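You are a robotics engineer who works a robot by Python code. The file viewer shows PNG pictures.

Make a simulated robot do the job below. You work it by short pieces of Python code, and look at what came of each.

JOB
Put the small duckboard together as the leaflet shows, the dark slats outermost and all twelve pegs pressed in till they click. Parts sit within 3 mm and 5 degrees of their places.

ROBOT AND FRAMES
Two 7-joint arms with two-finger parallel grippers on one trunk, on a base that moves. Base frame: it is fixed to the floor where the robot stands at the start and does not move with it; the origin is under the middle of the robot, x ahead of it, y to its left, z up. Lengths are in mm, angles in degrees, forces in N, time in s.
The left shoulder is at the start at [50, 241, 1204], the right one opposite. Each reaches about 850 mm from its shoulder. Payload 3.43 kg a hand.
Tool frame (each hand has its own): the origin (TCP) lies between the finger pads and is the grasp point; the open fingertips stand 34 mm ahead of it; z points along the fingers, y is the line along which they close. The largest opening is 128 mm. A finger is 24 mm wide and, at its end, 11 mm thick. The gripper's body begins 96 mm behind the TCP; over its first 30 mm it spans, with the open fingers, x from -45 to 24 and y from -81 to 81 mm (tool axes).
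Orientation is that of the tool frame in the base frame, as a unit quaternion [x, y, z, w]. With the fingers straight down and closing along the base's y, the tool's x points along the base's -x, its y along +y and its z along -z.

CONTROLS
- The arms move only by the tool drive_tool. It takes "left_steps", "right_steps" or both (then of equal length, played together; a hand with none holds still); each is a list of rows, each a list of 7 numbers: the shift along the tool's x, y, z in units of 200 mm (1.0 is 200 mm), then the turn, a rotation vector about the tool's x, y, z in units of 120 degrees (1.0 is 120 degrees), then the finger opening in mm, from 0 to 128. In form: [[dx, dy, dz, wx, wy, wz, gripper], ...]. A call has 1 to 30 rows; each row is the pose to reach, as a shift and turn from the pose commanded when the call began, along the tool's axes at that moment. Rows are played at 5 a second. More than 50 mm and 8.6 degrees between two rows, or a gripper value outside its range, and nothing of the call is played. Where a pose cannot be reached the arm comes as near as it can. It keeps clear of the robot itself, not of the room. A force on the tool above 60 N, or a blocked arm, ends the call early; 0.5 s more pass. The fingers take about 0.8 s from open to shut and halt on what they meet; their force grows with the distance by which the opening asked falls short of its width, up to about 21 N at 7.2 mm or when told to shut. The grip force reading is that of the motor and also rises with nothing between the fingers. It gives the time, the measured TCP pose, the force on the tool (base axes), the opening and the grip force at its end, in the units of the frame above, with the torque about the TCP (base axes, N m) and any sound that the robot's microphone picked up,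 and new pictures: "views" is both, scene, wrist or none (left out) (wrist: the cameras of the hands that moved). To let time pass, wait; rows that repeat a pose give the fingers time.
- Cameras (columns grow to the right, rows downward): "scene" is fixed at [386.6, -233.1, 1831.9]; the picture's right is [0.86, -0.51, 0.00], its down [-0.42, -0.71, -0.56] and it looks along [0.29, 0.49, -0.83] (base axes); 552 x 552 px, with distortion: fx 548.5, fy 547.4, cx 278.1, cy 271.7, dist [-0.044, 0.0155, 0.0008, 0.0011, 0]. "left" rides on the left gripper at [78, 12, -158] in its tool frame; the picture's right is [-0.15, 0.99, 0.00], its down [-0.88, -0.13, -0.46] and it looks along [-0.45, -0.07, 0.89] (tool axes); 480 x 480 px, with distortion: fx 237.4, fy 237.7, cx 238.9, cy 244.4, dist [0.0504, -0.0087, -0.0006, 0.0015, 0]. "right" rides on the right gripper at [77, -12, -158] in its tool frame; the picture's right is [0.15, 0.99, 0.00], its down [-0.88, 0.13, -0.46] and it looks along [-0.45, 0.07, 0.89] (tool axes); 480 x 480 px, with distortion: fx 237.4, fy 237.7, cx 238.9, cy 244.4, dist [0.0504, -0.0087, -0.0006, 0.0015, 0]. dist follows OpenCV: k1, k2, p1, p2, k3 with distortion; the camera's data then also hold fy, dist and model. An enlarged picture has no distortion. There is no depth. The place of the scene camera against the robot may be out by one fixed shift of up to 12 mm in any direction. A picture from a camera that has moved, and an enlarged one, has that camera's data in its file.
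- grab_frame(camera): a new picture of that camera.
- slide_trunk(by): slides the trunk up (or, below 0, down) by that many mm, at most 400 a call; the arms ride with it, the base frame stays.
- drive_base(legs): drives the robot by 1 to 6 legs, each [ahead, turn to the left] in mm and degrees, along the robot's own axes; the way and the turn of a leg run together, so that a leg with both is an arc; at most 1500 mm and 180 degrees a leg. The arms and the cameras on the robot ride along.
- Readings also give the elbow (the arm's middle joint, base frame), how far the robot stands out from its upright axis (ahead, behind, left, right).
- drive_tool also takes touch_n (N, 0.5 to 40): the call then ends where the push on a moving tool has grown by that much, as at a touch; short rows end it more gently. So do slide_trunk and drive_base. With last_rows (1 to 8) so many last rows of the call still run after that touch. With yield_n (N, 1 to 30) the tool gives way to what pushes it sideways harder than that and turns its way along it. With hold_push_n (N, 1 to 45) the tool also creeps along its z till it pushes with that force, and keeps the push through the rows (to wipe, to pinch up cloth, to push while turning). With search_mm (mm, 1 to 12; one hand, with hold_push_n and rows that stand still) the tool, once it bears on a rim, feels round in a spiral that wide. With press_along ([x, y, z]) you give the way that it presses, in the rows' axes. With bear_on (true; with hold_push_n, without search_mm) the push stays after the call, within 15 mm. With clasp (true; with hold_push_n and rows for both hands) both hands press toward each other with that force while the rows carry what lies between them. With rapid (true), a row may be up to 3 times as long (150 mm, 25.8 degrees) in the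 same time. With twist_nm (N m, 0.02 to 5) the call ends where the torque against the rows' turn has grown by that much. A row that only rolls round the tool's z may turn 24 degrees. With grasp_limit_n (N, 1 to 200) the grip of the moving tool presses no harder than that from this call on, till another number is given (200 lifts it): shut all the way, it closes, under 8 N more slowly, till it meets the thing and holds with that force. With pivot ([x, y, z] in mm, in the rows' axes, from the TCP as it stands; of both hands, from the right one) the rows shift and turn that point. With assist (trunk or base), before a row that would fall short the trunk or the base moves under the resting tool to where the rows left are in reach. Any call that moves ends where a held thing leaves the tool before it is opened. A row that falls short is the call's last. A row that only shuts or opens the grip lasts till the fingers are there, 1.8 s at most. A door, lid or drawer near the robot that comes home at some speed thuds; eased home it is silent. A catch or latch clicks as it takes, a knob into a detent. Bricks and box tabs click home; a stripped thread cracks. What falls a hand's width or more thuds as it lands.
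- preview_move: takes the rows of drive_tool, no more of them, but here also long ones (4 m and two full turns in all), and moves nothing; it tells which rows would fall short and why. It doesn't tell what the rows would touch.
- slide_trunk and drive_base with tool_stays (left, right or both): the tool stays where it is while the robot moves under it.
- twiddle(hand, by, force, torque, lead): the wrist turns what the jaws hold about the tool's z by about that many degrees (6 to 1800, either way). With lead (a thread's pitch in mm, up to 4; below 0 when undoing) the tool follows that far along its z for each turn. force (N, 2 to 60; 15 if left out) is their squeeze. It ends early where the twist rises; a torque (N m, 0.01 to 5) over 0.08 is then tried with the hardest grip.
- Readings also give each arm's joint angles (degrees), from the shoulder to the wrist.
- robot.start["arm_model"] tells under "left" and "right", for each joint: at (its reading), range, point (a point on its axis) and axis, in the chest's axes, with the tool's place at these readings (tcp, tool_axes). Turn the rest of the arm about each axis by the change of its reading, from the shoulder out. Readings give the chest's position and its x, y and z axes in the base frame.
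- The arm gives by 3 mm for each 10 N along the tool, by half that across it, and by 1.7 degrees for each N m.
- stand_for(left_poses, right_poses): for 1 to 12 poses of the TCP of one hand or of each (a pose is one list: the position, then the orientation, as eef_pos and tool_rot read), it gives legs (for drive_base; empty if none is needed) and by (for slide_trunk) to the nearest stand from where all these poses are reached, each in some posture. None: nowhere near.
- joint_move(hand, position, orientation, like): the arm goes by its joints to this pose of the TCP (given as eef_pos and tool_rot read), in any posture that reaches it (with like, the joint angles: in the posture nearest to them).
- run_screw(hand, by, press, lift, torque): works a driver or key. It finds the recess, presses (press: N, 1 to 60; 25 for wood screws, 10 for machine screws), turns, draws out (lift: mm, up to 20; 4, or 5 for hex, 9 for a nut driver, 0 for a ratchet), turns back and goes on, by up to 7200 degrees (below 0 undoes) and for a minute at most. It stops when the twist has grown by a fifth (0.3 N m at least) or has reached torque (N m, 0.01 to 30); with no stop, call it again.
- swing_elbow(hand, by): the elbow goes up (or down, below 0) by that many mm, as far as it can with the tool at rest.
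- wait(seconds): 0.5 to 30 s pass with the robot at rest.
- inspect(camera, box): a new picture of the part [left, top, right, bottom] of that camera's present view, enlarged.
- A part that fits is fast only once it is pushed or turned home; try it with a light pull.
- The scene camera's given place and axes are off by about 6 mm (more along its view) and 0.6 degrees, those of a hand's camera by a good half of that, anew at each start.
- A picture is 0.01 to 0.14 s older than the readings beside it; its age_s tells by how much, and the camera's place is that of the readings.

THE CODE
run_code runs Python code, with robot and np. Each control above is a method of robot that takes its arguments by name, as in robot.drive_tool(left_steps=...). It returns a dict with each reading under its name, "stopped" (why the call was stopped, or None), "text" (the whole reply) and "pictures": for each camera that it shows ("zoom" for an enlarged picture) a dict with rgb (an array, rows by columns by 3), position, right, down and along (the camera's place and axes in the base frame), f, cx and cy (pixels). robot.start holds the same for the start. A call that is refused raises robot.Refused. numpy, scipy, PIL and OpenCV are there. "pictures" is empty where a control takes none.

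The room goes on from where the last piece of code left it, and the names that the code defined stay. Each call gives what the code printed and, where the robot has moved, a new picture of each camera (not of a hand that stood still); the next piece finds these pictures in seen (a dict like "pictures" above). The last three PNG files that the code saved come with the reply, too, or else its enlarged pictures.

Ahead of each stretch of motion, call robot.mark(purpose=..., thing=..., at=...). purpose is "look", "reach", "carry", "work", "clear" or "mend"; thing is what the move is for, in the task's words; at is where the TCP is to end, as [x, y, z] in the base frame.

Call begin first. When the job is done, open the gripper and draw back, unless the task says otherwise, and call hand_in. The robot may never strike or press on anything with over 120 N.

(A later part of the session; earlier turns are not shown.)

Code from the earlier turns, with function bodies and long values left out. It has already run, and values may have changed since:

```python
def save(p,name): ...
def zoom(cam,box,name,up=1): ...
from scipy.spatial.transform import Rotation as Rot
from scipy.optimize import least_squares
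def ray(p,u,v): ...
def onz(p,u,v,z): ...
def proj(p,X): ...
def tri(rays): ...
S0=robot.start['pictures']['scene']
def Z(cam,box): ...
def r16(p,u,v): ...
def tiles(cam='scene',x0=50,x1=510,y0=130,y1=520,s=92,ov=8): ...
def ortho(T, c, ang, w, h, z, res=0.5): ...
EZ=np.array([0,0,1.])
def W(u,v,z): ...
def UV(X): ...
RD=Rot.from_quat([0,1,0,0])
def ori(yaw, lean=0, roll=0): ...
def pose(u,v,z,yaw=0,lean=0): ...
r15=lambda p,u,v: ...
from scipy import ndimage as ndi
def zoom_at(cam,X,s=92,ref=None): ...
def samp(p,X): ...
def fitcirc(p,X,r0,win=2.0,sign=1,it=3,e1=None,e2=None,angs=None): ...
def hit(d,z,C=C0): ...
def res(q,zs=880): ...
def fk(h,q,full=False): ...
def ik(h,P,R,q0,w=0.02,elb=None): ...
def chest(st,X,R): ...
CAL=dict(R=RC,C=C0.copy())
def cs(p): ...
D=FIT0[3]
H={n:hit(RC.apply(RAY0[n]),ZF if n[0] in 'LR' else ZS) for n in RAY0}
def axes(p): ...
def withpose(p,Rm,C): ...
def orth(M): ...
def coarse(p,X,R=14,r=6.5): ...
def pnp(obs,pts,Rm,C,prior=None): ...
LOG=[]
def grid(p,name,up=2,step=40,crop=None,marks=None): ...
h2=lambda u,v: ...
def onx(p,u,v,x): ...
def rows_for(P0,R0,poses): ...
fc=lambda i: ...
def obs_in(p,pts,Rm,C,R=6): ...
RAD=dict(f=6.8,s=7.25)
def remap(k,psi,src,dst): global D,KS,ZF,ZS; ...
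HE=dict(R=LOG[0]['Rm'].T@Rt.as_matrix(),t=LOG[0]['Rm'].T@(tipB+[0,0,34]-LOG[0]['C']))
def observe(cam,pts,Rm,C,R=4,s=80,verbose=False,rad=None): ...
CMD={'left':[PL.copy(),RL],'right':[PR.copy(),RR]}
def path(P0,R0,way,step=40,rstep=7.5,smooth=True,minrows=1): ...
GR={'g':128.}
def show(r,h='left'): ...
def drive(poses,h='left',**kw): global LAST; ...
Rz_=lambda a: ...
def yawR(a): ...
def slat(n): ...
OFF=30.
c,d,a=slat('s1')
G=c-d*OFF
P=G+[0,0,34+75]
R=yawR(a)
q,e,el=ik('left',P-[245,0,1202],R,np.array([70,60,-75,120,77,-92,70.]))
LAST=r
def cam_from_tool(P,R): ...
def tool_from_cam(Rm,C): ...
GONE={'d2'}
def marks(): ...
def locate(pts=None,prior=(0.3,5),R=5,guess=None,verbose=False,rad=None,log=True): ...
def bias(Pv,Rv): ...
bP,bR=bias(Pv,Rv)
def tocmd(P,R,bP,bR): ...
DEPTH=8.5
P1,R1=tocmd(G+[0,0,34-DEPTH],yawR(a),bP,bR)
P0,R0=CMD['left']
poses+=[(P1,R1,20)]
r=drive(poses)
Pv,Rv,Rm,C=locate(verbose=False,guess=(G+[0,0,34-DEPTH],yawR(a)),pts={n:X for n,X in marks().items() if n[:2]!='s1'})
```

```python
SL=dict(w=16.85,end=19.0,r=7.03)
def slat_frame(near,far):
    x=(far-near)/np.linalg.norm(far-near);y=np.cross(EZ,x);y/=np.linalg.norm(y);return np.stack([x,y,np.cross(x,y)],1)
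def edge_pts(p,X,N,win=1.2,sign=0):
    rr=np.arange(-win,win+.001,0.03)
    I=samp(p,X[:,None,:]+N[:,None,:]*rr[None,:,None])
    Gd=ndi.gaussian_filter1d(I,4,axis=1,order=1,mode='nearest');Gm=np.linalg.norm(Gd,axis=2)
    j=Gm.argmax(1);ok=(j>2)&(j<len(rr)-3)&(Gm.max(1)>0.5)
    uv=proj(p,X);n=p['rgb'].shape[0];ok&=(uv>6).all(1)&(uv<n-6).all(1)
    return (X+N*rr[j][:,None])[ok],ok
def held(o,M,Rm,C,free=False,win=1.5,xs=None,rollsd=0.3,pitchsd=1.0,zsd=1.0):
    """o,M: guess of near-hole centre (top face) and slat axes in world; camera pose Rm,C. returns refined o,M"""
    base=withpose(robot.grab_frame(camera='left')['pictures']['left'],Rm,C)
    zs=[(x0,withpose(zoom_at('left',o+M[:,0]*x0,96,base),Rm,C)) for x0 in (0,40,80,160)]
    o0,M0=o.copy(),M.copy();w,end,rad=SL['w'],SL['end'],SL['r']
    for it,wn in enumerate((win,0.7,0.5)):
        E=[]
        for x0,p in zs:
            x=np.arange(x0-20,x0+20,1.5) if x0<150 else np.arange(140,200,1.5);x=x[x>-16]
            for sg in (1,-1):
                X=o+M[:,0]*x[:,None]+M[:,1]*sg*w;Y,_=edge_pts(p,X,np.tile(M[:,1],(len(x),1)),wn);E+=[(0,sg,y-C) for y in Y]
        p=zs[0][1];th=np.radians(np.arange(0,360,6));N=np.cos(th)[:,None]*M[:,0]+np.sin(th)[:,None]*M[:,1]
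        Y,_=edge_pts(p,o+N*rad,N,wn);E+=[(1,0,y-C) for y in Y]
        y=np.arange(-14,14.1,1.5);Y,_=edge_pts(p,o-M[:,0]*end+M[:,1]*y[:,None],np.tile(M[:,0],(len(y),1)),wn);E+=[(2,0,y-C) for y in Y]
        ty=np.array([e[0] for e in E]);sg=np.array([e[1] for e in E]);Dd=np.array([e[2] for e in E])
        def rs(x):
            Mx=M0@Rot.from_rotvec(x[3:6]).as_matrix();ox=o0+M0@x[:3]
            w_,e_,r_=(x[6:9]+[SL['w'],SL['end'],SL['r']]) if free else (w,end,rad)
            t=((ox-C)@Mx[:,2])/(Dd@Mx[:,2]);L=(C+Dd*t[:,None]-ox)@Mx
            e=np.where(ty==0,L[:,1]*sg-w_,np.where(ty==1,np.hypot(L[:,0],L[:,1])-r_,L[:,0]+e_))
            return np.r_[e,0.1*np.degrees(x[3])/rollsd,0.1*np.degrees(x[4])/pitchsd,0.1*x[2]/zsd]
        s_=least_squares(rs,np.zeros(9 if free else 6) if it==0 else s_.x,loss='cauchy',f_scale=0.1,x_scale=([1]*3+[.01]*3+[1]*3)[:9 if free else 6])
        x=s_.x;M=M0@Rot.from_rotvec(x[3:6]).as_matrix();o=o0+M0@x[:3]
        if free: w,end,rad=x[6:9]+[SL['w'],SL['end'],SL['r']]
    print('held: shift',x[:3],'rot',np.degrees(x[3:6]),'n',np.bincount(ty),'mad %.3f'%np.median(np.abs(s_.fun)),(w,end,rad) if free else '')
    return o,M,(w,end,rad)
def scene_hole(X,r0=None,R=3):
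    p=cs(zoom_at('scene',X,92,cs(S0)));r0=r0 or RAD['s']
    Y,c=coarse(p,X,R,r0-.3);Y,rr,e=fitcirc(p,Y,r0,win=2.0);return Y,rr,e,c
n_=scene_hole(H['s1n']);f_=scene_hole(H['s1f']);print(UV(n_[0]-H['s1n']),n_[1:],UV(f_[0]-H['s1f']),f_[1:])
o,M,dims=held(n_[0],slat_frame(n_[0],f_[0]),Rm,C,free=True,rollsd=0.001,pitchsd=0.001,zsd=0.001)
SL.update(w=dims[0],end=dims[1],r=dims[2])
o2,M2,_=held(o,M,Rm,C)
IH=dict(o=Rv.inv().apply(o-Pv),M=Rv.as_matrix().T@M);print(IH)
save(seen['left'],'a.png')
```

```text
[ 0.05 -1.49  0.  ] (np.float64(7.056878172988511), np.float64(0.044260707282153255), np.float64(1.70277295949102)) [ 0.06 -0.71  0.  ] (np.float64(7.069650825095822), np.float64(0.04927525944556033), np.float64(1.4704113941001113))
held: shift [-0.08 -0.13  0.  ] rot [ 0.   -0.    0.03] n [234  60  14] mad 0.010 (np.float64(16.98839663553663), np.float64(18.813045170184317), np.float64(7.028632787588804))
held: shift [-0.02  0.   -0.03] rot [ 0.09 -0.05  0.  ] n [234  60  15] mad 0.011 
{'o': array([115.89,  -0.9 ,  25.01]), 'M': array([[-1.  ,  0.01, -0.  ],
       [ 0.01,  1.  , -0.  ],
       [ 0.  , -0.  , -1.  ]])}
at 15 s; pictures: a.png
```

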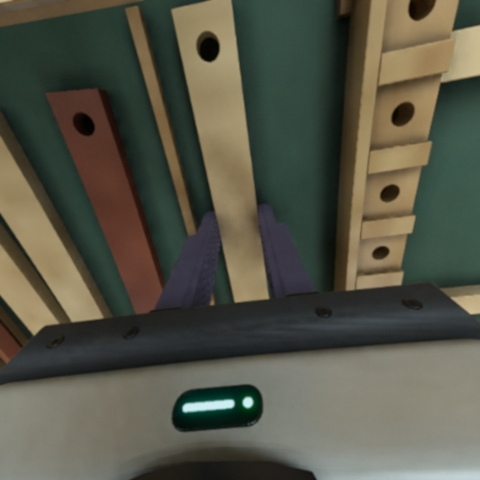

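```python
TH=11.7
def ease(t,a=0.25):
    t=np.clip(t,0,1);v=1/(1-a)
    return np.where(t<a,v*t*t/(2*a),np.where(t>1-a,1-v*(1-t)**2/(2*a),v*(t-a/2)))
def sm(t): t=np.clip(t,0,1);return t*t*(3-2*t)
def arc(P1,R1,ztop,g,up=3,down=3,lead=2,tail=2,step=42,rstep=7.6,g0=None,gat=0,nmin=3):
    P0,R0=CMD['left'];rv=(R0.inv()*R1).as_rotvec()
    n=int(np.ceil(max(nmin,np.linalg.norm((P1-P0)[:2])/step/0.75,np.degrees(np.linalg.norm(rv))/rstep/0.75)))
    N=lead+n+tail;out=[]
    for i in range(1,N+1):
        w=float(ease((i-lead)/n))
        z=P0[2]+(ztop-P0[2])*sm(i/up)+(P1[2]-ztop)*sm((i-(N-down))/down)
        out.append((np.r_[P0[:2]+(P1[:2]-P0[:2])*w,z],R0*Rot.from_rotvec(rv*w),g if (g0 is None or i>gat) else g0))
    return out
def slat_goal(i,h,IH):
    L,Rr=H['L%d'%i],H['R%d'%i];Mg=slat_frame(L,Rr)
    og=(L+Rr)/2-Mg[:,0]*D/2+[0,0,TH+h]
    Rg=Rot.from_matrix(Mg@IH['M'].T);return og-Rg.apply(IH['o']),Rg,og,Mg
bP,bR=bias(Pv,Rv)
Pg,Rg,og,Mg=slat_goal(4,11,IH);P1,R1=tocmd(Pg,Rg,bP,bR)
poses=arc(P1,R1,P1[2]+22,20,up=4,down=4,lead=2,tail=1);print(len(poses))
print(robot.preview_move(left_steps=rows_for(*CMD['left'],poses))['text'])
robot.mark(purpose='carry',thing='first light slat',at=list(P1-[0,0,11]))
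r=drive(poses);GONE.add('s1')
Pv,Rv,Rm,C=locate(guess=(Pg,Rg),verbose=True)
o,M,_=held(Pv+Rv.apply(IH['o']),Rv.as_matrix()@IH['M'],Rm,C)
print('near err',UV(o-og),'far err',UV(o+M[:,0]*D-og-Mg[:,0]*D))
fh=scene_hole(o+M[:,0]*D);print('scene far hole vs hand est',UV(fh[0]-o-M[:,0]*D),fh[1:])
zoom('left',[130,0,290,160],'a.png',1.5);zoom('scene',[215,200,307,292],'b.png',1.5)
```

```text
19
every row is in reach
t: 19.0
left_eef_pos: [618.7, 536.3, 965.1]
left_tool_rot: [0.591, 0.807, 0.002, 0.001]
left_force: [0.7, 0.6, -0.4]
left_ft_torque: [0.02, -0.03, -0.01]
left_width: 33.1
left_grasp_force: 20.5
left_joint angles: [65.6, 89.7, -65.7, 96.1, 89.8, -89.7, -65.8]
left_elbow: [316.9, 549.9, 1202.8]
left joints allow a turn about the tool's z of: [100.0, -230.0]
chest position: [245.3, -0.4, 1202.5]
stops so far: 1
R0 [ 0.47 -6.04] 7.25 0.29 0.01 False
L1 [-0.12  0.46] 6.7 0.05 0.94 True
R1 [-1.1   5.41] 6.11 0.43 0.06 False
L2 [-0.17  0.49] 6.67 0.0 1.23 True
R2 [0.79 4.9 ] 5.91 0.34 0.06 False
L3 [-0.3   0.36] 6.65 0.0 1.29 True
R3 [1.72 4.79] 6.35 0.35 0.05 False
L4 [-1.61  4.72] 7.93 0.05 1.2 False
R4 [2.24 4.8 ] 6.61 0.32 0.05 False
L5 [-0.67  0.32] 6.61 0.02 1.28 True
R5 [-3.08  4.68] 5.91 0.34 0.06 False
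d1n [-1.56 -3.89] 7.66 0.32 0.01 False
d1f [-0.66 -4.29] 7.05 0.32 0.0 False
s2n [-2.67  5.08] 6.82 0.4 -0.0 False
s2f [ 5.5  -2.98] 6.91 0.46 0.01 False
s3n [1.4  3.16] 6.76 0.42 0.0 False
s3f [-3.79  3.27] 6.81 0.37 0.0 False
n 4 ['L1', 'L2', 'L3', 'L5'] maxres 0.10 sd [0.28 0.1  0.02 0.37 1.01 0.23]
 vis-cmd uvz [-0.86 -0.09  0.43] rot [ 0.03  0.09 -0.11] | vis-read [ 0.57 -0.34  0.15] [-0.23  0.22 -0.09]
held: shift [ 0.03  0.03 -0.11] rot [ 0.15 -0.06 -0.04] n [233  60  15] mad 0.019 
near err [ 0.5  -0.53  0.68] far err [ 0.47 -0.53  0.98]
scene far hole vs hand est [-0.58 -0.76 -0.  ] (np.float64(7.0811811474955695), np.float64(0.048517915742586126), np.float64(0.9623479772275488))
at 19 s; pictures: scene, left, a.png, b.png
```

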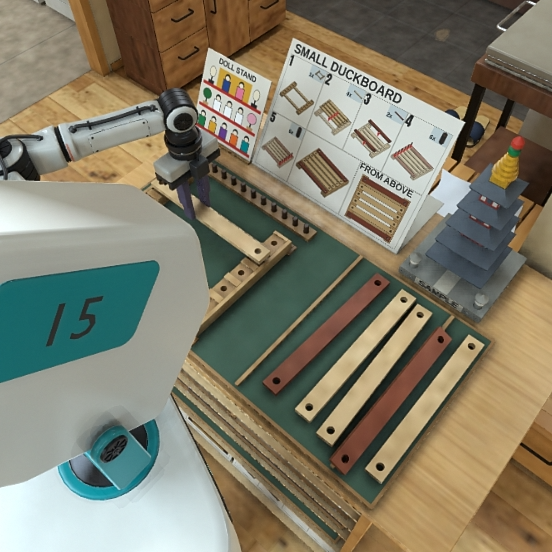

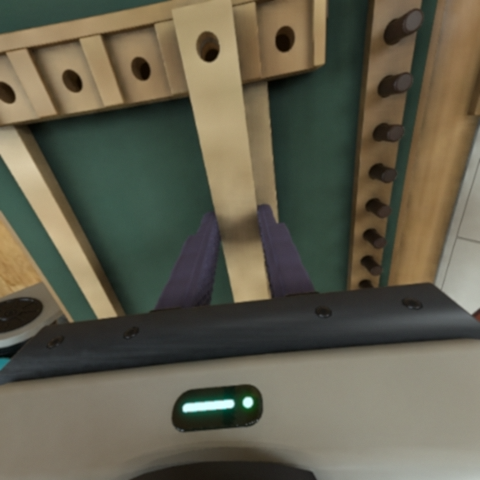

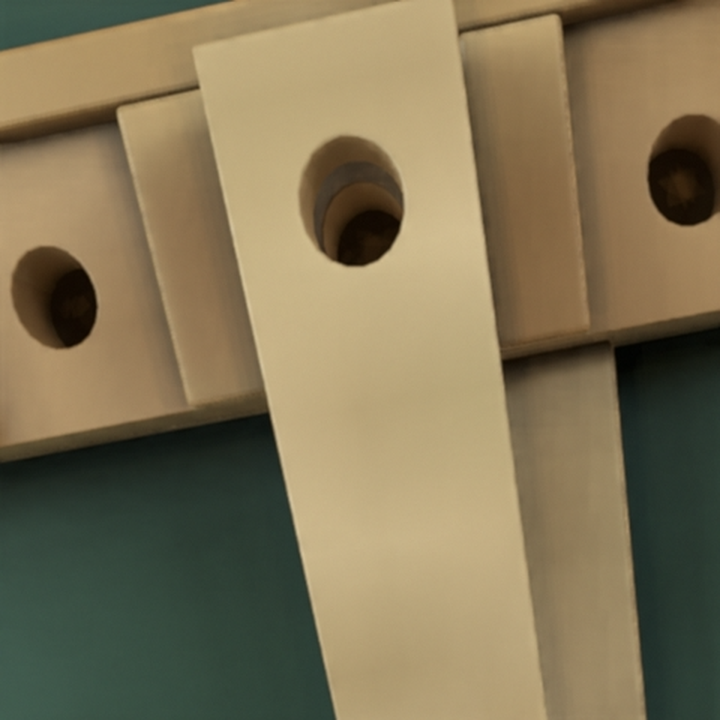

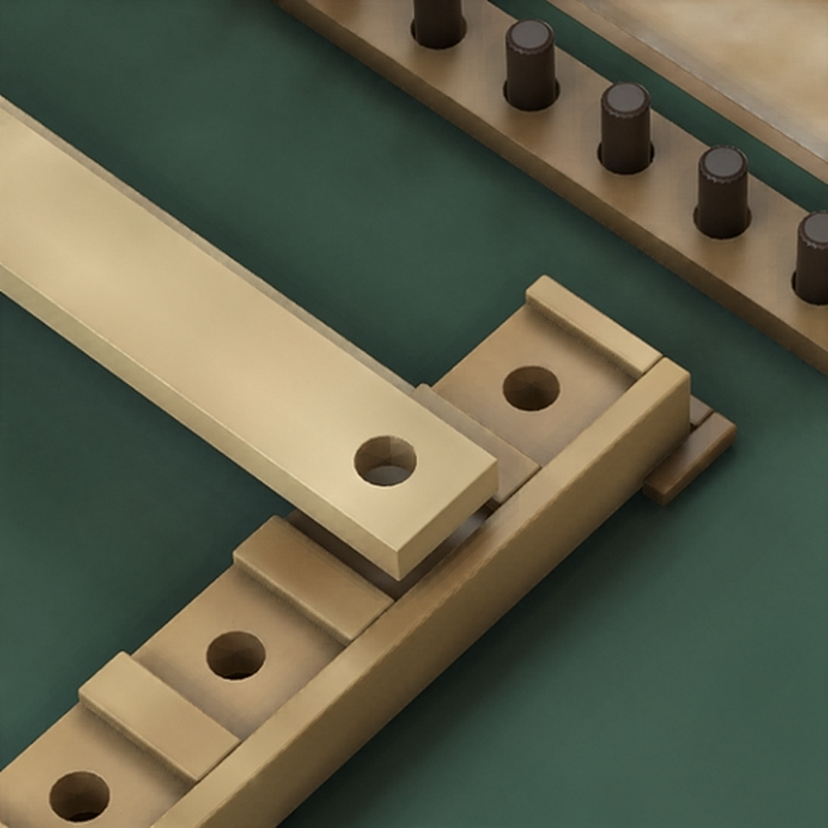

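```python
def slat_state(i,h,guess,IH,R=4,usefar=True):
    pts={n:X for n,X in marks().items() if (n[0] in 'LP') and n!='L%d'%i}
    R0,C0_=cam_from_tool(*guess)
    obs,b=observe('left',pts,R0,C0_,R=R)
    Rm,C,e,sd=pnp(obs,pts,R0,C0_,prior=(0.3,5));P,Rt=tool_from_cam(Rm,C)
    o,M,_=held(P+Rt.apply(IH['o']),Rt.as_matrix()@IH['M'],Rm,C)
    oc,Mc=Rm.T@(o-C),Rm.T@M
    far=None
    if usefar:
        Y,rr,ee,cc=scene_hole(o+M[:,0]*D)
        if abs(rr-RAD['s'])<0.3 and ee<0.12 and cc>0.3: far=(Y-CAL['C'])/np.linalg.norm(Y-CAL['C'])
    def rs(x):
        Rx=Rot.from_rotvec(x[:3]).as_matrix()@R0;c=C0_+x[3:];e=[]
        for n,d in obs.items():
            w=Rx.T@(pts[n]-c);e+=list((w[:2]/w[2]-d[:2]/d[2])*237)
        e+=list(x[:3]/np.radians(0.3)*0.05)+list(x[3:]/5*0.05)
        if far is not None:
            F=c+Rx@(oc+Mc[:,0]*D)-CAL['C'];e+=list(0.3*np.cross(F,far))
        return np.array(e)
    s_=least_squares(rs,np.zeros(6),x_scale=[.01]*3+[3]*3,loss='soft_l1',f_scale=0.15)
    Rm=Rot.from_rotvec(s_.x[:3]).as_matrix()@R0;C=C0_+s_.x[3:];P,Rt=tool_from_cam(Rm,C)
    o,M=C+Rm@oc,Rm@Mc
    IHn=dict(o=Rt.inv().apply(o-P),M=Rt.as_matrix().T@M)
    _,_,og,Mg=slat_goal(i,h,IHn)
    print(list(obs),'far' if far is not None else 'nofar','maxres %.2f'%np.abs(s_.fun).max(),'near err',UV(o-og),'far err',UV(o+M[:,0]*D-og-Mg[:,0]*D),'roll %.2f'%np.degrees(M[2,1]))
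    print(' vis-cmd',UV(P-CMD['left'][0]),UV(np.degrees((Rt*CMD['left'][1].inv()).as_rotvec())))
    return P,Rt,IHn
Pv,Rv,IH=slat_state(4,11,(Pg,Rg),IH)
bP,bR=bias(Pv,Rv)
Pg,Rg,og,Mg=slat_goal(4,0,IH);P1,R1=tocmd(Pg,Rg,bP,bR)
r=drive([(P1+[0,0,hh],R1,20) for hh in (9.5,7.5,5.5,3.5,2,0.7,-0.4,-1.3)],touch_n=3)
Pv,Rv,IH2=slat_state(4,0,(Pg,Rg),IH)
zoom('left',[130,0,290,160],'a.png',1.5);zoom('scene',[215,200,307,292],'b.png',1.5)
```

```text
held: shift [ 0.03  0.03 -0.11] rot [ 0.17 -0.05 -0.04] n [233  60  15] mad 0.020 
['L1', 'L2', 'L3', 'L5'] far maxres 0.09 near err [ 0.5  -0.62  0.65] far err [ 0.47 -0.61 -0.17] roll 0.27
 vis-cmd [-0.86 -0.27 -0.02] [ 0.25  0.09 -0.11]
t: 20.8
left_eef_pos: [620.2, 535.8, 954.2]
left_tool_rot: [0.591, 0.807, -0.001, 0.001]
left_force: [0.1, -0.1, 2.7]
left_ft_torque: [0.0, 0.0, -0.05]
left_width: 33.1
left_grasp_force: 21.3
left_joint angles: [64.5, 89.3, -66.5, 95.4, 89.8, -88.1, -66.2]
left_elbow: [317.7, 546.4, 1200.0]
left joints allow a turn about the tool's z of: [100.0, -230.0]
chest position: [245.1, -0.6, 1202.6]
stops so far: 1
held: shift [0.05 0.06 0.21] rot [ 0.11  0.01 -0.02] n [234  60  15] mad 0.015 
['L2', 'L3', 'L5'] far maxres 0.04 near err [ 0.67 -0.52  0.08] far err [ 0.75 -0.52  0.21] roll 0.01
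 vis-cmd [-0.14 -0.71  1.22] [ 0.21  0.18 -0.08]
at 21 s; pictures: scene, left, a.png, b.png
```

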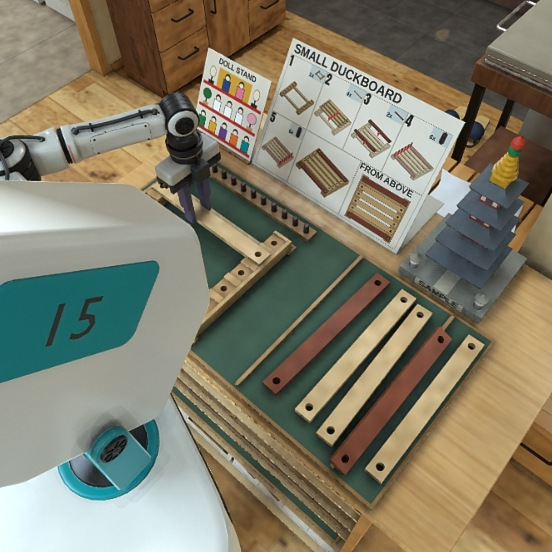

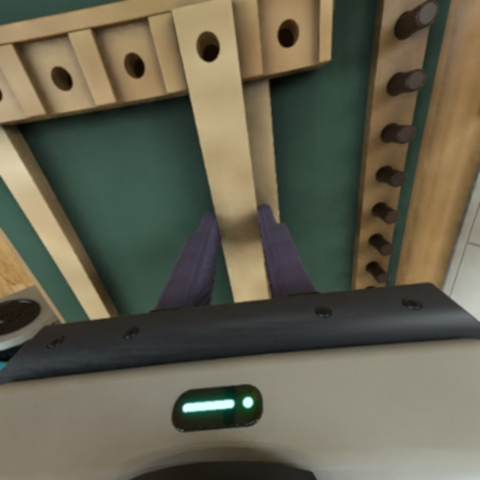

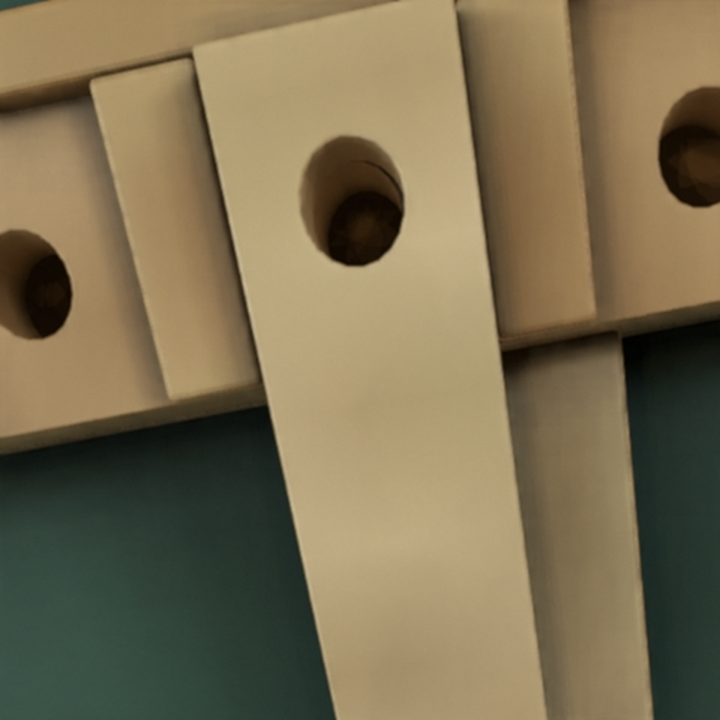

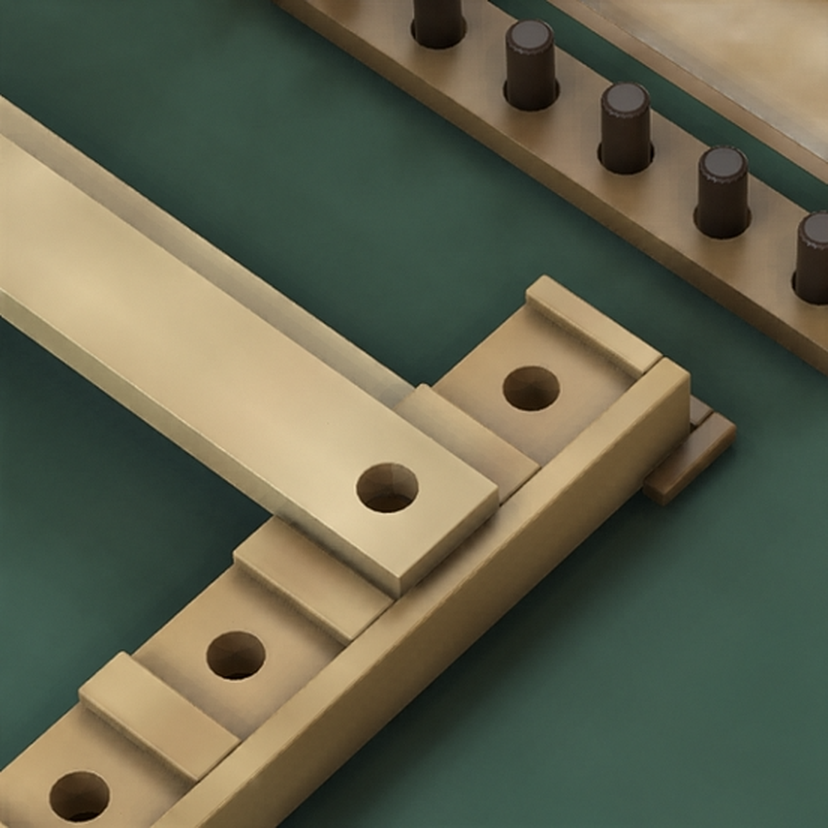

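```python
PLACED={}
def record(i):
    X=H['L%d'%i]+[0,0,TH];Y=H['R%d'%i]+[0,0,TH]
    out=[]
    for nm,Xx in (('L',X),('R',Y)):
        Z_,rr,ee,cc=scene_hole(Xx);ok=abs(rr-RAD['s'])<0.3 and ee<0.12 and cc>0.3
        print('slat',i,nm,UV(Z_-Xx)[:2],round(rr,2),round(ee,2),ok)
        if ok:H['P%s%d'%(nm,i)]=Z_
    GONE.update({'L%d'%i,'R%d'%i})
def marks(): return {n:H[n] for n in H if n[:2] not in GONE}
def release_to(P1,R1,ztop,g=40,g2=None,**kw):
    P0,R0=CMD['left']
    robot.mark(purpose='clear',thing='placed part',at=[float(x) for x in np.r_[P0[:2],ztop]])
    return [(P0,R0,g)]+arc(P1,R1,ztop,g if g2 is None else g2,g0=g,gat=3,**kw)
def next_slat(n,side=0.,hh=12):
    c,d,a=slat(n);G=c-d*OFF+np.cross(EZ,d)*side
    return G,yawR(a)
G,Rg=next_slat('s2',0.6)
bP,bR=np.array(W(-1.3,0.4,-0.3)),Rot.from_rotvec(np.radians(W(0.04,0.19,-0.14)))
P1,R1=tocmd(G+[0,0,34+14],Rg,bP,bR)
poses=release_to(P1,R1,985,up=3,down=5,lead=2,tail=1);print(len(poses));print(np.array([np.r_[UV(p[0])] for p in poses]))
print(robot.preview_move(left_steps=rows_for(*CMD['left'],poses))['text'])
robot.mark(purpose='reach',thing='second light slat',at=list(G+[0,0,25]))
r=drive(poses);record(4)
Pv,Rv,Rm,C=locate(guess=(G+[0,0,48],Rg),pts={n:X for n,X in marks().items() if n[-1]=='n' or n[0]=='R'});print('tool vs grasp',UV(Pv-G))
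zoom('left',[160,160,320,320],'b.png',1.5)
```

```text
20
[[ 757.43  314.02  952.2 ]
 [ 757.43  314.02  960.7 ]
 [ 757.43  314.02  976.5 ]
 [ 756.79  309.26  985.  ]
 [ 754.87  294.97  985.  ]
 [ 751.66  271.16  985.  ]
 [ 747.18  237.82  985.  ]
 [ 742.06  199.72  985.  ]
 [ 736.94  161.61  985.  ]
 [ 731.82  123.51  985.  ]
 [ 726.7    85.41  985.  ]
 [ 721.58   47.31  985.  ]
 [ 716.46    9.21  985.  ]
 [ 711.34  -28.9   985.  ]
 [ 706.21  -67.    985.  ]
 [ 701.73 -100.34  981.79]
 [ 698.53 -124.15  974.15]
 [ 696.61 -138.44  965.02]
 [ 695.97 -143.2   957.37]
 [ 695.97 -143.2   954.17]]
every row is in reach
t: 25.6
left_eef_pos: [704.8, 82.4, 954.0]
left_tool_rot: [-0.158, 0.987, 0.0, 0.001]
left_force: [0.0, -0.5, 0.3]
left_ft_torque: [-0.02, -0.04, -0.01]
left_width: 40.4
left_grasp_force: 0.0
left_joint angles: [78.7, 25.3, -77.6, 96.0, 80.4, -98.4, 87.2]
left_elbow: [580.5, 355.5, 1152.0]
left joints allow a turn about the tool's z of: [260.0, -90.0]
chest position: [245.2, -0.4, 1202.6]
stops so far: 1
slat 4 L [ 0.75 -0.42] 7.06 0.05 True
slat 4 R [ 0.66 -0.43] 7.08 0.05 True
n 3 ['d1n', 's2n', 's3n'] maxres 0.04 sd [0.13 0.28 0.03 1.03 0.5  0.23]
 vis-cmd uvz [-2.07  1.42 -0.43] rot [-0.22  0.27  0.13] | vis-read [-0.88  2.5  -0.26] [-0.24  0.19 -0.02]
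tool vs grasp [-0.77  1.02 47.87]
at 26 s; pictures: scene, left, b.png
```

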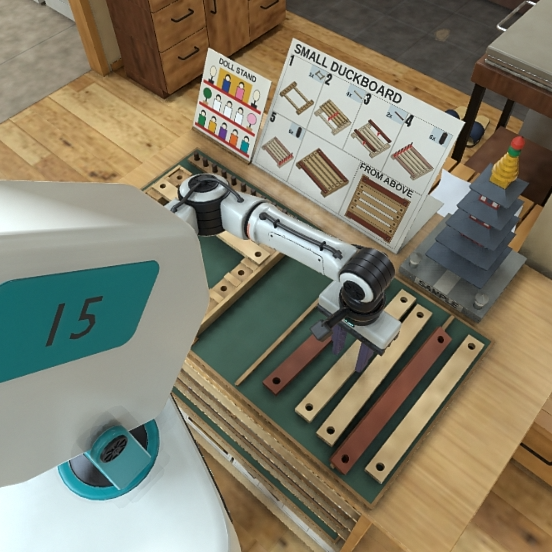

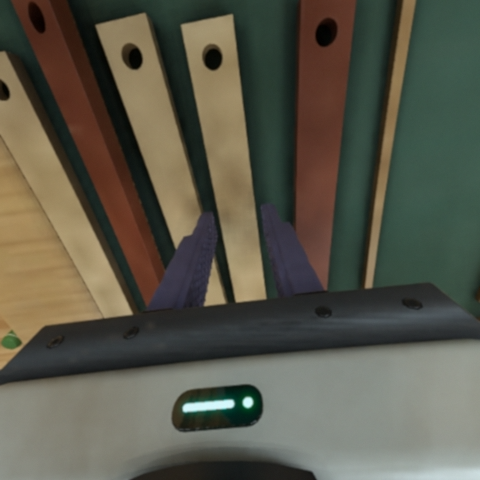

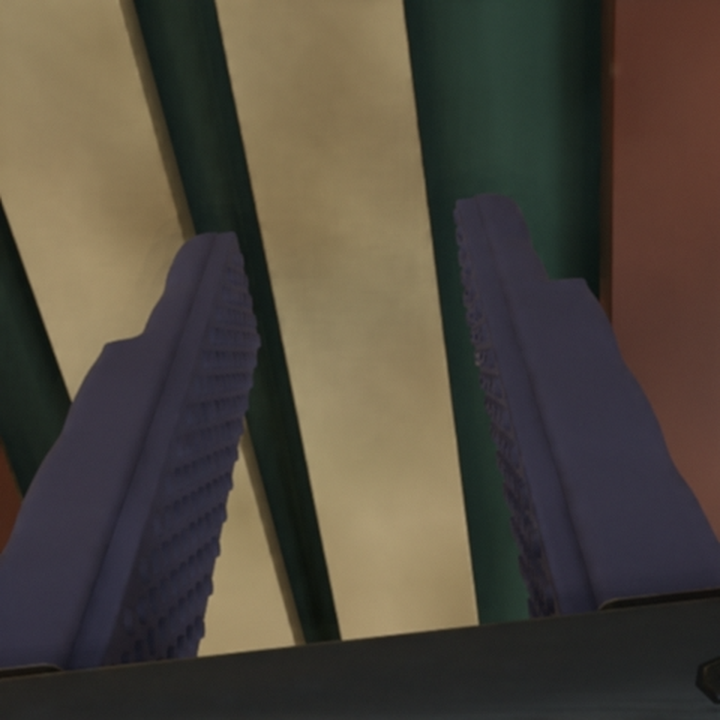

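```python
def grip_slat(n,G,Rg,Pv,Rv,g=40):
    bP,bR=bias(Pv,Rv);P1,R1=tocmd(G+[0,0,34-DEPTH],Rg,bP,bR);h0=CMD['left'][0][2]-P1[2]
    r=drive([(P1+[0,0,hh],R1,g) for hh in np.linspace(h0,0,6)[1:]],touch_n=5)
    if r['stopped']: return False
    r=drive([(P1,R1,20)]);GONE.add(n)
    return 31<r['left_width']<36
def carry_slat(i,bP,bR,IH,thing,lift=22,hh=11):
    Pg,Rg,og,Mg=slat_goal(i,hh,IH);P1,R1=tocmd(Pg,Rg,bP,bR)
    poses=arc(P1,R1,P1[2]+lift,20,up=4,down=4,lead=2,tail=1)
    t=robot.preview_move(left_steps=rows_for(*CMD['left'],poses))['text'];print(len(poses),t)
    assert t.startswith('every')
    robot.mark(purpose='carry',thing=thing,at=list(P1-[0,0,hh]))
    r=drive(poses);assert not r['stopped']
    return slat_state(i,hh,(Pg,Rg),IH)
ok=grip_slat('s2',G,Rg,Pv,Rv);print(ok)
if ok:
    Rm,C=cam_from_tool(G+[0,0,34-DEPTH],Rg);Pv,Rv=tool_from_cam(Rm,C)
    o,M,_=held(Pv+Rv.apply(IH['o']),Rv.as_matrix()@IH['M'],Rm,C,win=2.0)
    IH=dict(o=Rv.inv().apply(o-Pv),M=Rv.as_matrix().T@M);print(IH['o'])
    bPf,bRf=np.array(W(-0.5,-0.5,0)),Rot.from_rotvec(np.radians(W(0.22,0.13,-0.1)))
    Pv,Rv,IH=carry_slat(3,bPf,bRf,IH,'second light slat')
zoom('left',[130,0,290,160],'a.png',1.5)
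```

```text
t: 27.0
left_eef_pos: [705.4, 84.7, 931.7]
left_tool_rot: [-0.157, 0.988, 0.0, 0.001]
left_force: [0.1, 0.2, 0.0]
left_ft_torque: [-0.04, 0.04, 0.03]
left_width: 40.4
left_grasp_force: 0.0
left_joint angles: [76.5, 25.2, -78.9, 95.4, 78.2, -96.3, 86.6]
left_elbow: [578.6, 354.3, 1136.3]
left joints allow a turn about the tool's z of: [260.0, -90.0]
chest position: [245.3, -0.5, 1202.6]
stops so far: 1
t: 27.8
left_eef_pos: [705.4, 84.2, 931.8]
left_tool_rot: [-0.155, 0.988, 0.002, 0.004]
left_force: [-0.2, -0.1, 0.1]
left_mean force: [-0.04, 0.08, 0.24]
left_ft_torque: [0.03, -0.07, -0.02]
left_width: 33.3
left_grasp_force: 20.6
left_joint angles: [76.6, 25.0, -79.0, 95.6, 77.8, -96.4, 86.6]
left_elbow: [576.7, 352.2, 1137.7]
left joints allow a turn about the tool's z of: [260.0, -90.0]
chest position: [245.2, -0.5, 1202.6]
stops so far: 1
True
held: shift [-0.36  0.31  0.99] rot [-0.02  0.34 -0.12] n [235  60  12] mad 0.018 
[116.22  -0.57  24.12]
19 every row is in reach
t: 31.9
left_eef_pos: [571.1, 521.8, 964.8]
left_tool_rot: [0.59, 0.808, -0.003, 0.004]
left_force: [-0.2, -0.3, -0.9]
left_ft_torque: [0.01, 0.05, 0.04]
left_width: 33.3
left_grasp_force: 21.4
left_joint angles: [68.4, 99.0, -71.6, 106.9, 93.0, -85.9, -63.8]
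left_elbow: [270.9, 549.3, 1218.2]
left joints allow a turn about the tool's z of: [100.0, -230.0]
chest position: [246.0, -0.4, 1203.0]
stops so far: 1
held: shift [0.08 0.06 0.14] rot [ 0.08 -0.08 -0.02] n [234  60  12] mad 0.019 
['L0', 'L1', 'L2', 'L5', 'PL4'] far maxres 0.19 near err [-0.49  1.22  0.69] far err [-0.12  1.22  1.48] roll 0.27
 vis-cmd [-0.94  0.83  0.7 ] [ 0.15 -0.05 -0.01]
at 32 s; pictures: scene, left, a.png
```

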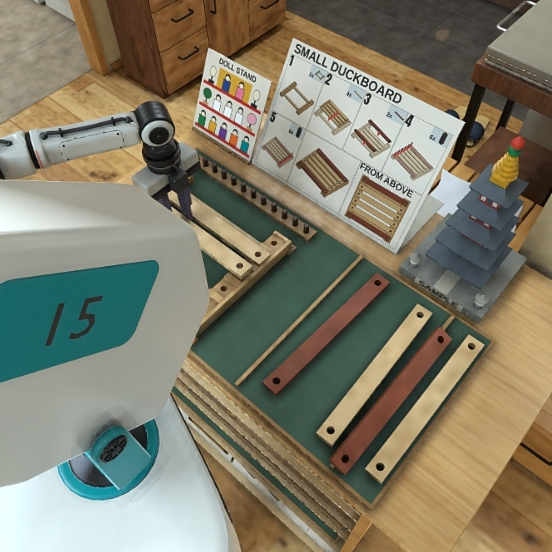

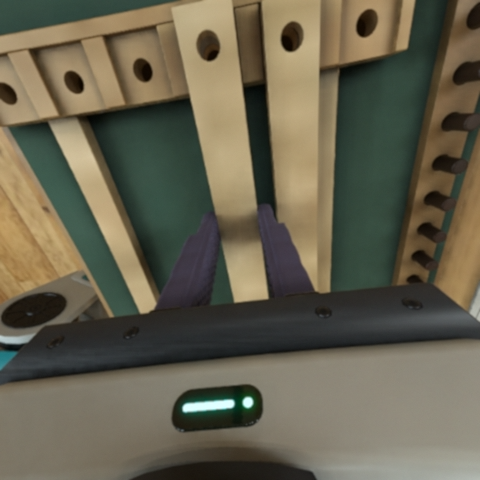

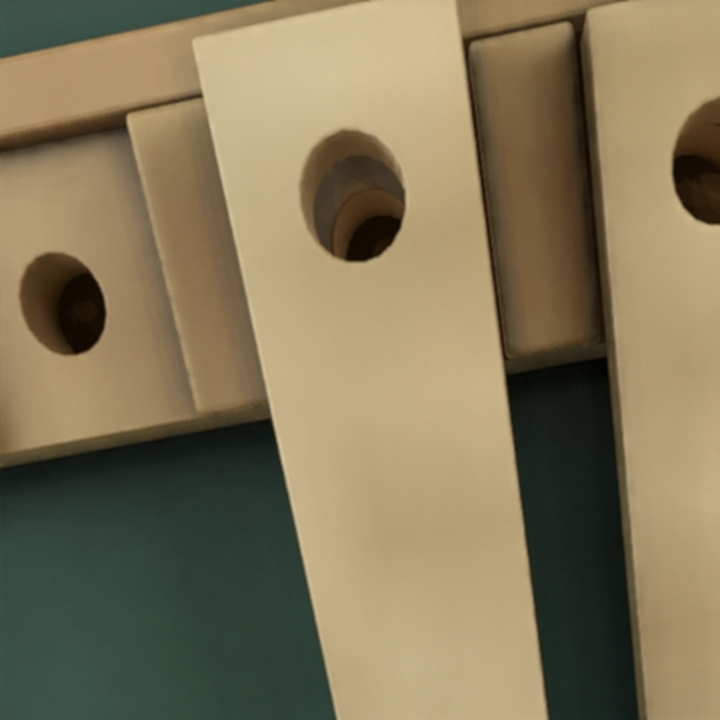

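```python
def slat_err(i,h,Pv,Rv,IH):
    _,_,og,Mg=slat_goal(i,h,IH);o=Pv+Rv.apply(IH['o']);x=Rv.apply(IH['M'][:,0])
    return o-og,o+x*D-og-Mg[:,0]*D
def seat(i,Pv,Rv,IH,usefar=True,gain=0.7):
    def corr(h,gain):
        bP,bR=bias(Pv,Rv);Pg,Rg,_,_=slat_goal(i,h,IH);P1,R1=tocmd(Pg,Rg,bP,bR);P0,R0=CMD['left']
        P1[:2]=P0[:2]+(P1[:2]-P0[:2])*gain;return Pg,Rg,P1,R1
    Pg,Rg,P1,R1=corr(6.5,gain)
    r=drive([(P1+[0,0,hh],R1,20) for hh in (2,0)],touch_n=3)
    Pv,Rv,IH=slat_state(i,6.5,(Pg,Rg),IH,usefar=usefar)
    e=np.array(slat_err(i,6.5,Pv,Rv,IH))
    if r['stopped'] or np.abs(UV(e)[:,:2]).max()>1.2: return False,Pv,Rv,IH
    Pg,Rg,P1,R1=corr(0,1.0)
    r=drive([(P1+[0,0,hh],R1,20) for hh in (5.8,4,2.3,0.8,-0.4,-1.3)],touch_n=3)
    Pv,Rv,IH=slat_state(i,0,(Pg,Rg),IH,usefar=usefar)
    e=np.array(slat_err(i,0,Pv,Rv,IH))
    return bool(np.abs(e[:,2]).max()<1.0),Pv,Rv,IH
_show=show
def show(r,h='left'):
    t=r['text'].split('\n');x=[l for l in t if not l.startswith(('right','left','chest','stands','trunk travel','robot x','t:','stops so'))]
    print('t',r['t'],'uvz',UV(r[h+'_eef_pos']),'F',UV(r.get(h+'_mean force',r[h+'_force'])),'w',r[h+'_width'],r[h+'_grasp_force'],'J',np.round(r[h+'_joint angles']),*x)
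ok,Pv,Rv,IH=seat(3,Pv,Rv,IH);print(ok)
zoom('left',[130,0,290,160],'a.png',1.5);zoom('scene',[200,215,292,307],'b.png',1.5)
```

```text
t 32.8 uvz [706.58 313.81 958.3 ] F [ 0.38 -0.13 -0.4 ] w 33.3 21.0 J [ 68.  98. -72. 107.  92. -86. -63.]
held: shift [-0.02 -0.01 -0.03] rot [ 0.06 -0.04  0.  ] n [234  60  12] mad 0.018 
['L1', 'L2', 'L5', 'PL4'] far maxres 0.23 near err [ 0.71 -0.57 -0.61] far err [ 0.45 -0.57 -1.42] roll -0.02
 vis-cmd [-0.16 -0.23 -0.28] [ 0.35  0.02 -0.06]
t 34.7 uvz [707.18 312.77 953.9 ] F [-0.79  0.16  0.2 ] w 33.3 20.7 J [ 67.  99. -72. 107.  92. -84. -63.] stopped in row 6 (left hand): the force on the tool changed by as much as was asked; the commanded pose now lies on the row's line, as far along as the tool got
held: shift [0.02 0.09 0.11] rot [ 0.06  0.04 -0.04] n [234  60  12] mad 0.019 
['L1', 'L2', 'L5', 'PL4'] far maxres 0.25 near err [-0.39 -0.53  0.51] far err [-0.28 -0.53  0.61] roll 0.13
 vis-cmd [-1.03  0.78 -0.58] [0.3  0.09 0.02]
True
at 35 s; pictures: scene, left, a.png, b.png
```

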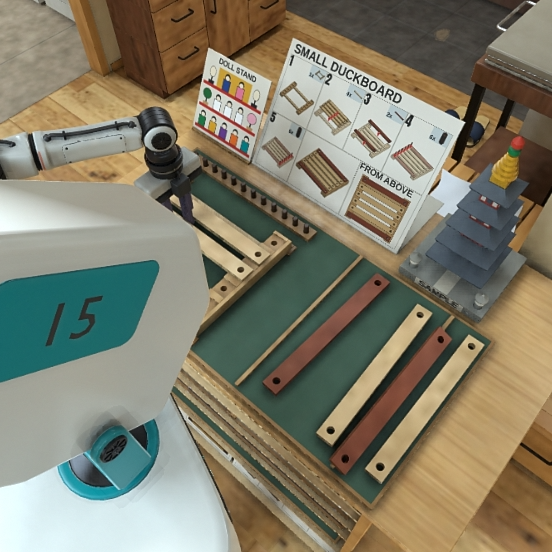

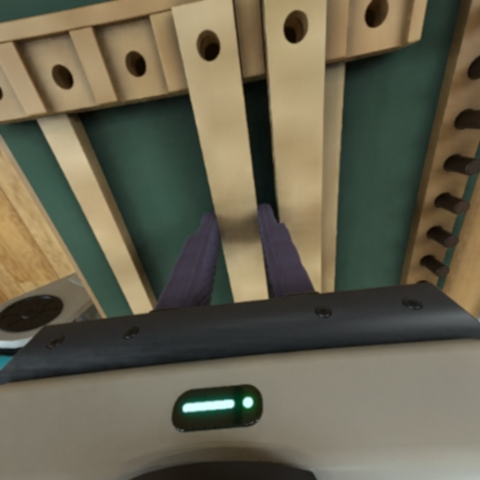

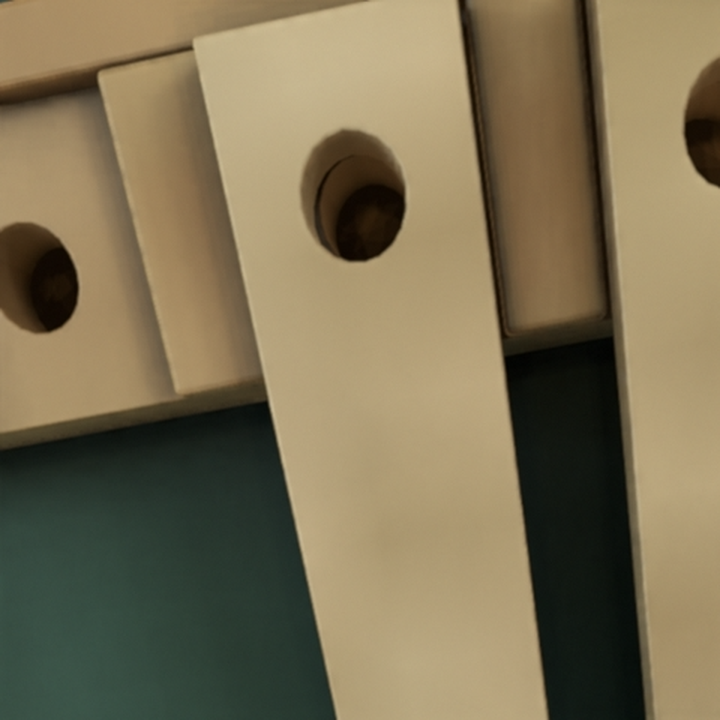

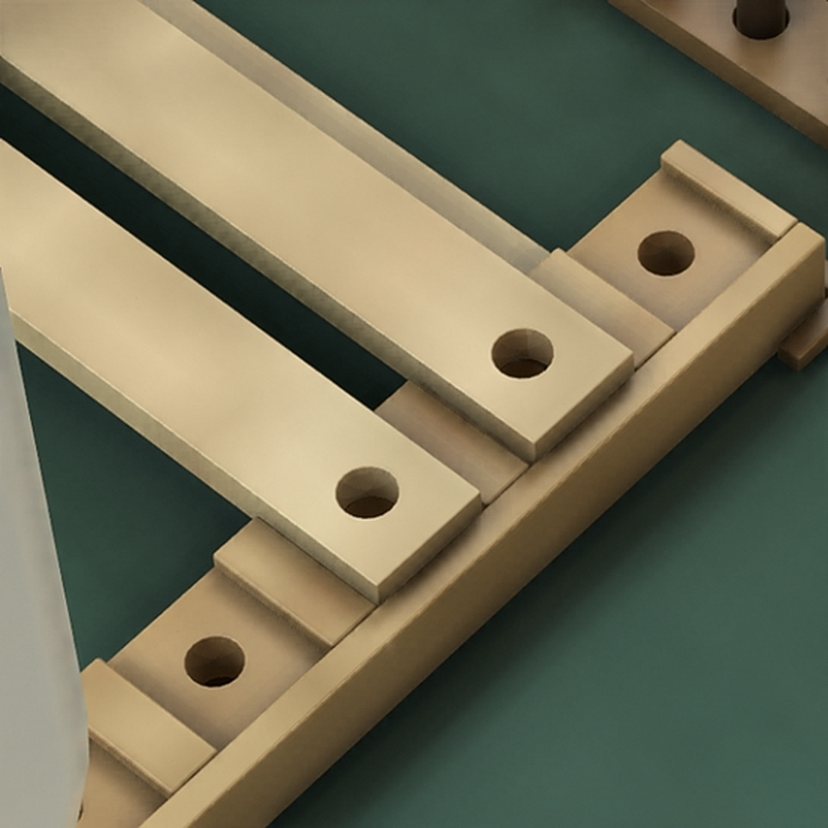

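```python
Pg,Rg,_,_=slat_goal(3,0,IH)
P1,R1=tocmd(Pg,Rg,W(-0.16,-0.23,-0.28),Rot.from_rotvec(np.radians(W(0.35,0.02,-0.06))))
print(UV(P1-CMD['left'][0]),np.degrees((R1*CMD['left'][1].inv()).as_rotvec()))
CMD['left']=[np.r_[P1[:2],Pv[2]+0.1],R1]
def drive(poses,h='left',**kw):
    global LAST
    P0,R0=CMD[h]
    r=robot.drive_tool(**{h+'_steps':rows_for(P0,R0,poses)},**kw);LAST=r
    Pm=np.array(r[h+'_eef_pos'])
    if "on the row's line" in r['text']:
        best=None;prev=(P0,R0)
        for P,R,g in poses:
            d=P-prev[0];t=np.clip((Pm-prev[0])@d/max(d@d,1e-9),0,1);X=prev[0]+t*d;e=np.linalg.norm(X-Pm)
            if best is None or e<best[0]:best=(e,X,prev[1]*Rot.from_rotvec((prev[1].inv()*R).as_rotvec()*t))
            prev=(P,R)
        CMD[h]=[best[1],best[2]]
    elif r['stopped'] or 'commanded pose' in r['text']: CMD[h]=[Pm,Rot.from_quat(r[h+'_tool_rot'])]
    else: CMD[h]=[np.array(poses[-1][0],float),poses[-1][1]]
    if h=='left':GR['g']=poses[-1][2]
    show(r,h);return r
def go_next(n,side,thing,bP,bR):
    G,Rg=next_slat(n,side)
    P1,R1=tocmd(G+[0,0,34+14],Rg,bP,bR)
    poses=release_to(P1,R1,985,up=3,down=5,lead=2,tail=1)
    t=robot.preview_move(left_steps=rows_for(*CMD['left'],poses))['text'];print(len(poses),t);assert t.startswith('every')
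    robot.mark(purpose='reach',thing=thing,at=list(G+[0,0,25]))
    r=drive(poses);assert not r['stopped']
    Pv,Rv,Rm,C=locate(guess=(G+[0,0,48],Rg),pts={n:X for n,X in marks().items() if n[-1]=='n'});print('tool vs grasp',UV(Pv-G))
    return G,Rg,Pv,Rv
G,Rg,Pv,Rv=go_next('s3',0.5,'third light slat',W(-1.8,1.1,-0.3),Rot.from_rotvec(np.radians(W(-0.1,0.2,0.05))))
record(3)
zoom('left',[160,160,320,320],'b.png',1.5)
```

```text
[-0.47  1.53 -0.85] [-0.09  0.18  0.05]
21 every row is in reach
t 40.1 uvz [ 685.29 -193.4   953.4 ] F [-0.38 -0.19  0.5 ] w 40.0 0.0 J [ 79.  16. -79.  88.  79. -98.  91.]
n 3 ['d1n', 's3n', 's4n'] maxres 0.08 sd [0.1  0.28 0.01 1.   0.37 0.16]
 vis-cmd uvz [-3.64  0.22 -0.95] rot [-0.    0.14 -0.05] | vis-read [-0.72 -0.07 -0.18] [-0.1   0.2  -0.11]
tool vs grasp [-1.84 -0.88 47.35]
slat 3 L [ 3.19 -0.64] 7.03 0.34 False
slat 3 R [-0.45 -0.4 ] 7.08 0.05 True
at 40 s; pictures: scene, left, b.png
```

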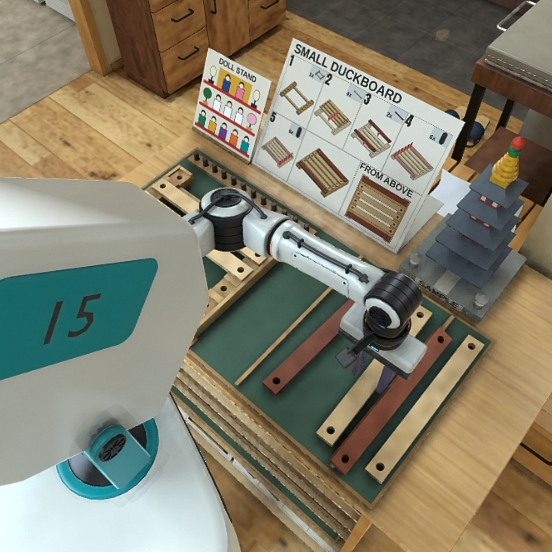

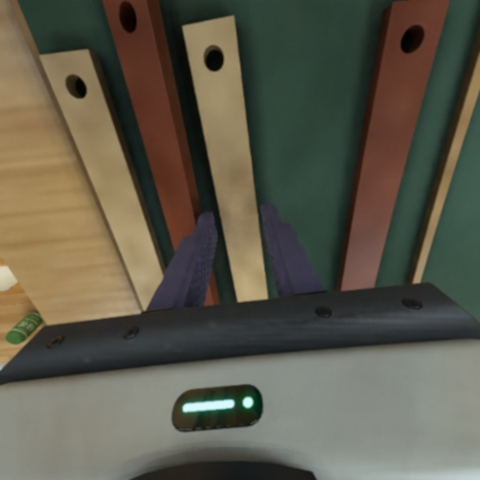

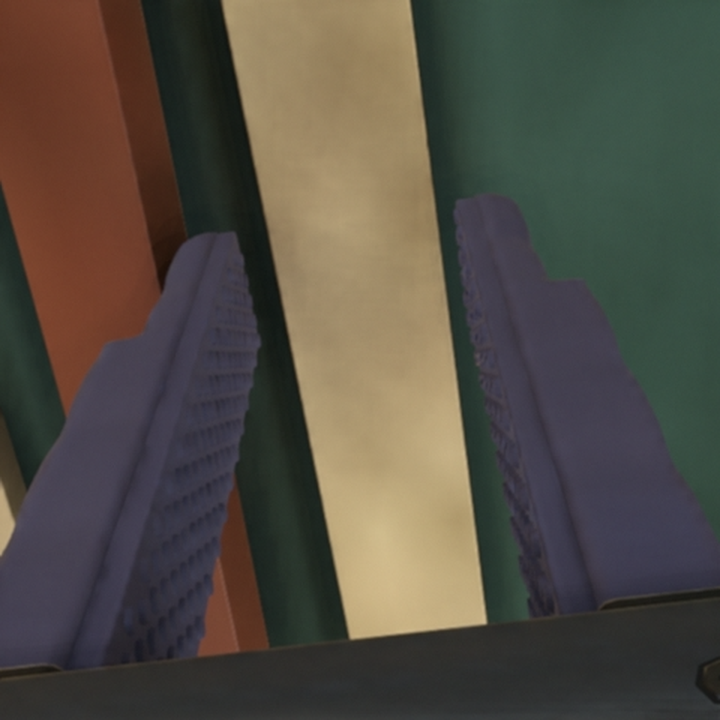

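```python
def inhand(G,Rg,IH):
    Rm,C=cam_from_tool(G+[0,0,34-DEPTH],Rg);Pv,Rv=tool_from_cam(Rm,C)
    o,M,_=held(Pv+Rv.apply(IH['o']),Rv.as_matrix()@IH['M'],Rm,C,win=2.2)
    IH=dict(o=Rv.inv().apply(o-Pv),M=Rv.as_matrix().T@M);print(IH['o']);return IH
ok=grip_slat('s3',G,Rg,Pv,Rv);print(ok)
if ok:
    IH=inhand(G,Rg,IH)
    Pv,Rv,IH=carry_slat(2,W(-0.8,0.3,0.2),Rot.from_rotvec(np.radians(W(0.25,0.0,-0.1))),IH,'third light slat')
zoom('left',[130,0,290,160],'a.png',1.5)
```

```text
t 41.6 uvz [ 689.05 -192.54  930.  ] F [-0.63 -0.    0.7 ] w 40.0 0.0 J [ 77.  16. -80.  88.  77. -96.  90.]
t 42.3 uvz [ 690.47 -192.7   931.2 ] F [ 0.18 -0.02 -0.14] w 33.4 20.6 J [ 77.  16. -80.  87.  77. -96.  90.]
True
held: shift [-2.12  0.25 -0.01] rot [ 0.04 -0.12 -0.13] n [235  60   3] mad 0.011 
[118.26  -0.19  23.9 ]
20 every row is in reach
t 46.6 uvz [657.75 312.14 962.2 ] F [ 0.25  0.44 -1.5 ] w 33.4 20.8 J [ 72. 107. -77. 117.  93. -84. -62.]
held: shift [0.04 0.01 0.01] rot [ 0.07 -0.14 -0.01] n [235  60   3] mad 0.012 
['L0', 'L1', 'PL4'] far maxres 0.06 near err [ 0.8   0.03 -0.15] far err [0.76 0.03 0.15] roll 0.09
 vis-cmd [-0.01  0.33 -0.11] [ 0.33 -0.02 -0.1 ]
at 47 s; pictures: scene, left, a.png
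```

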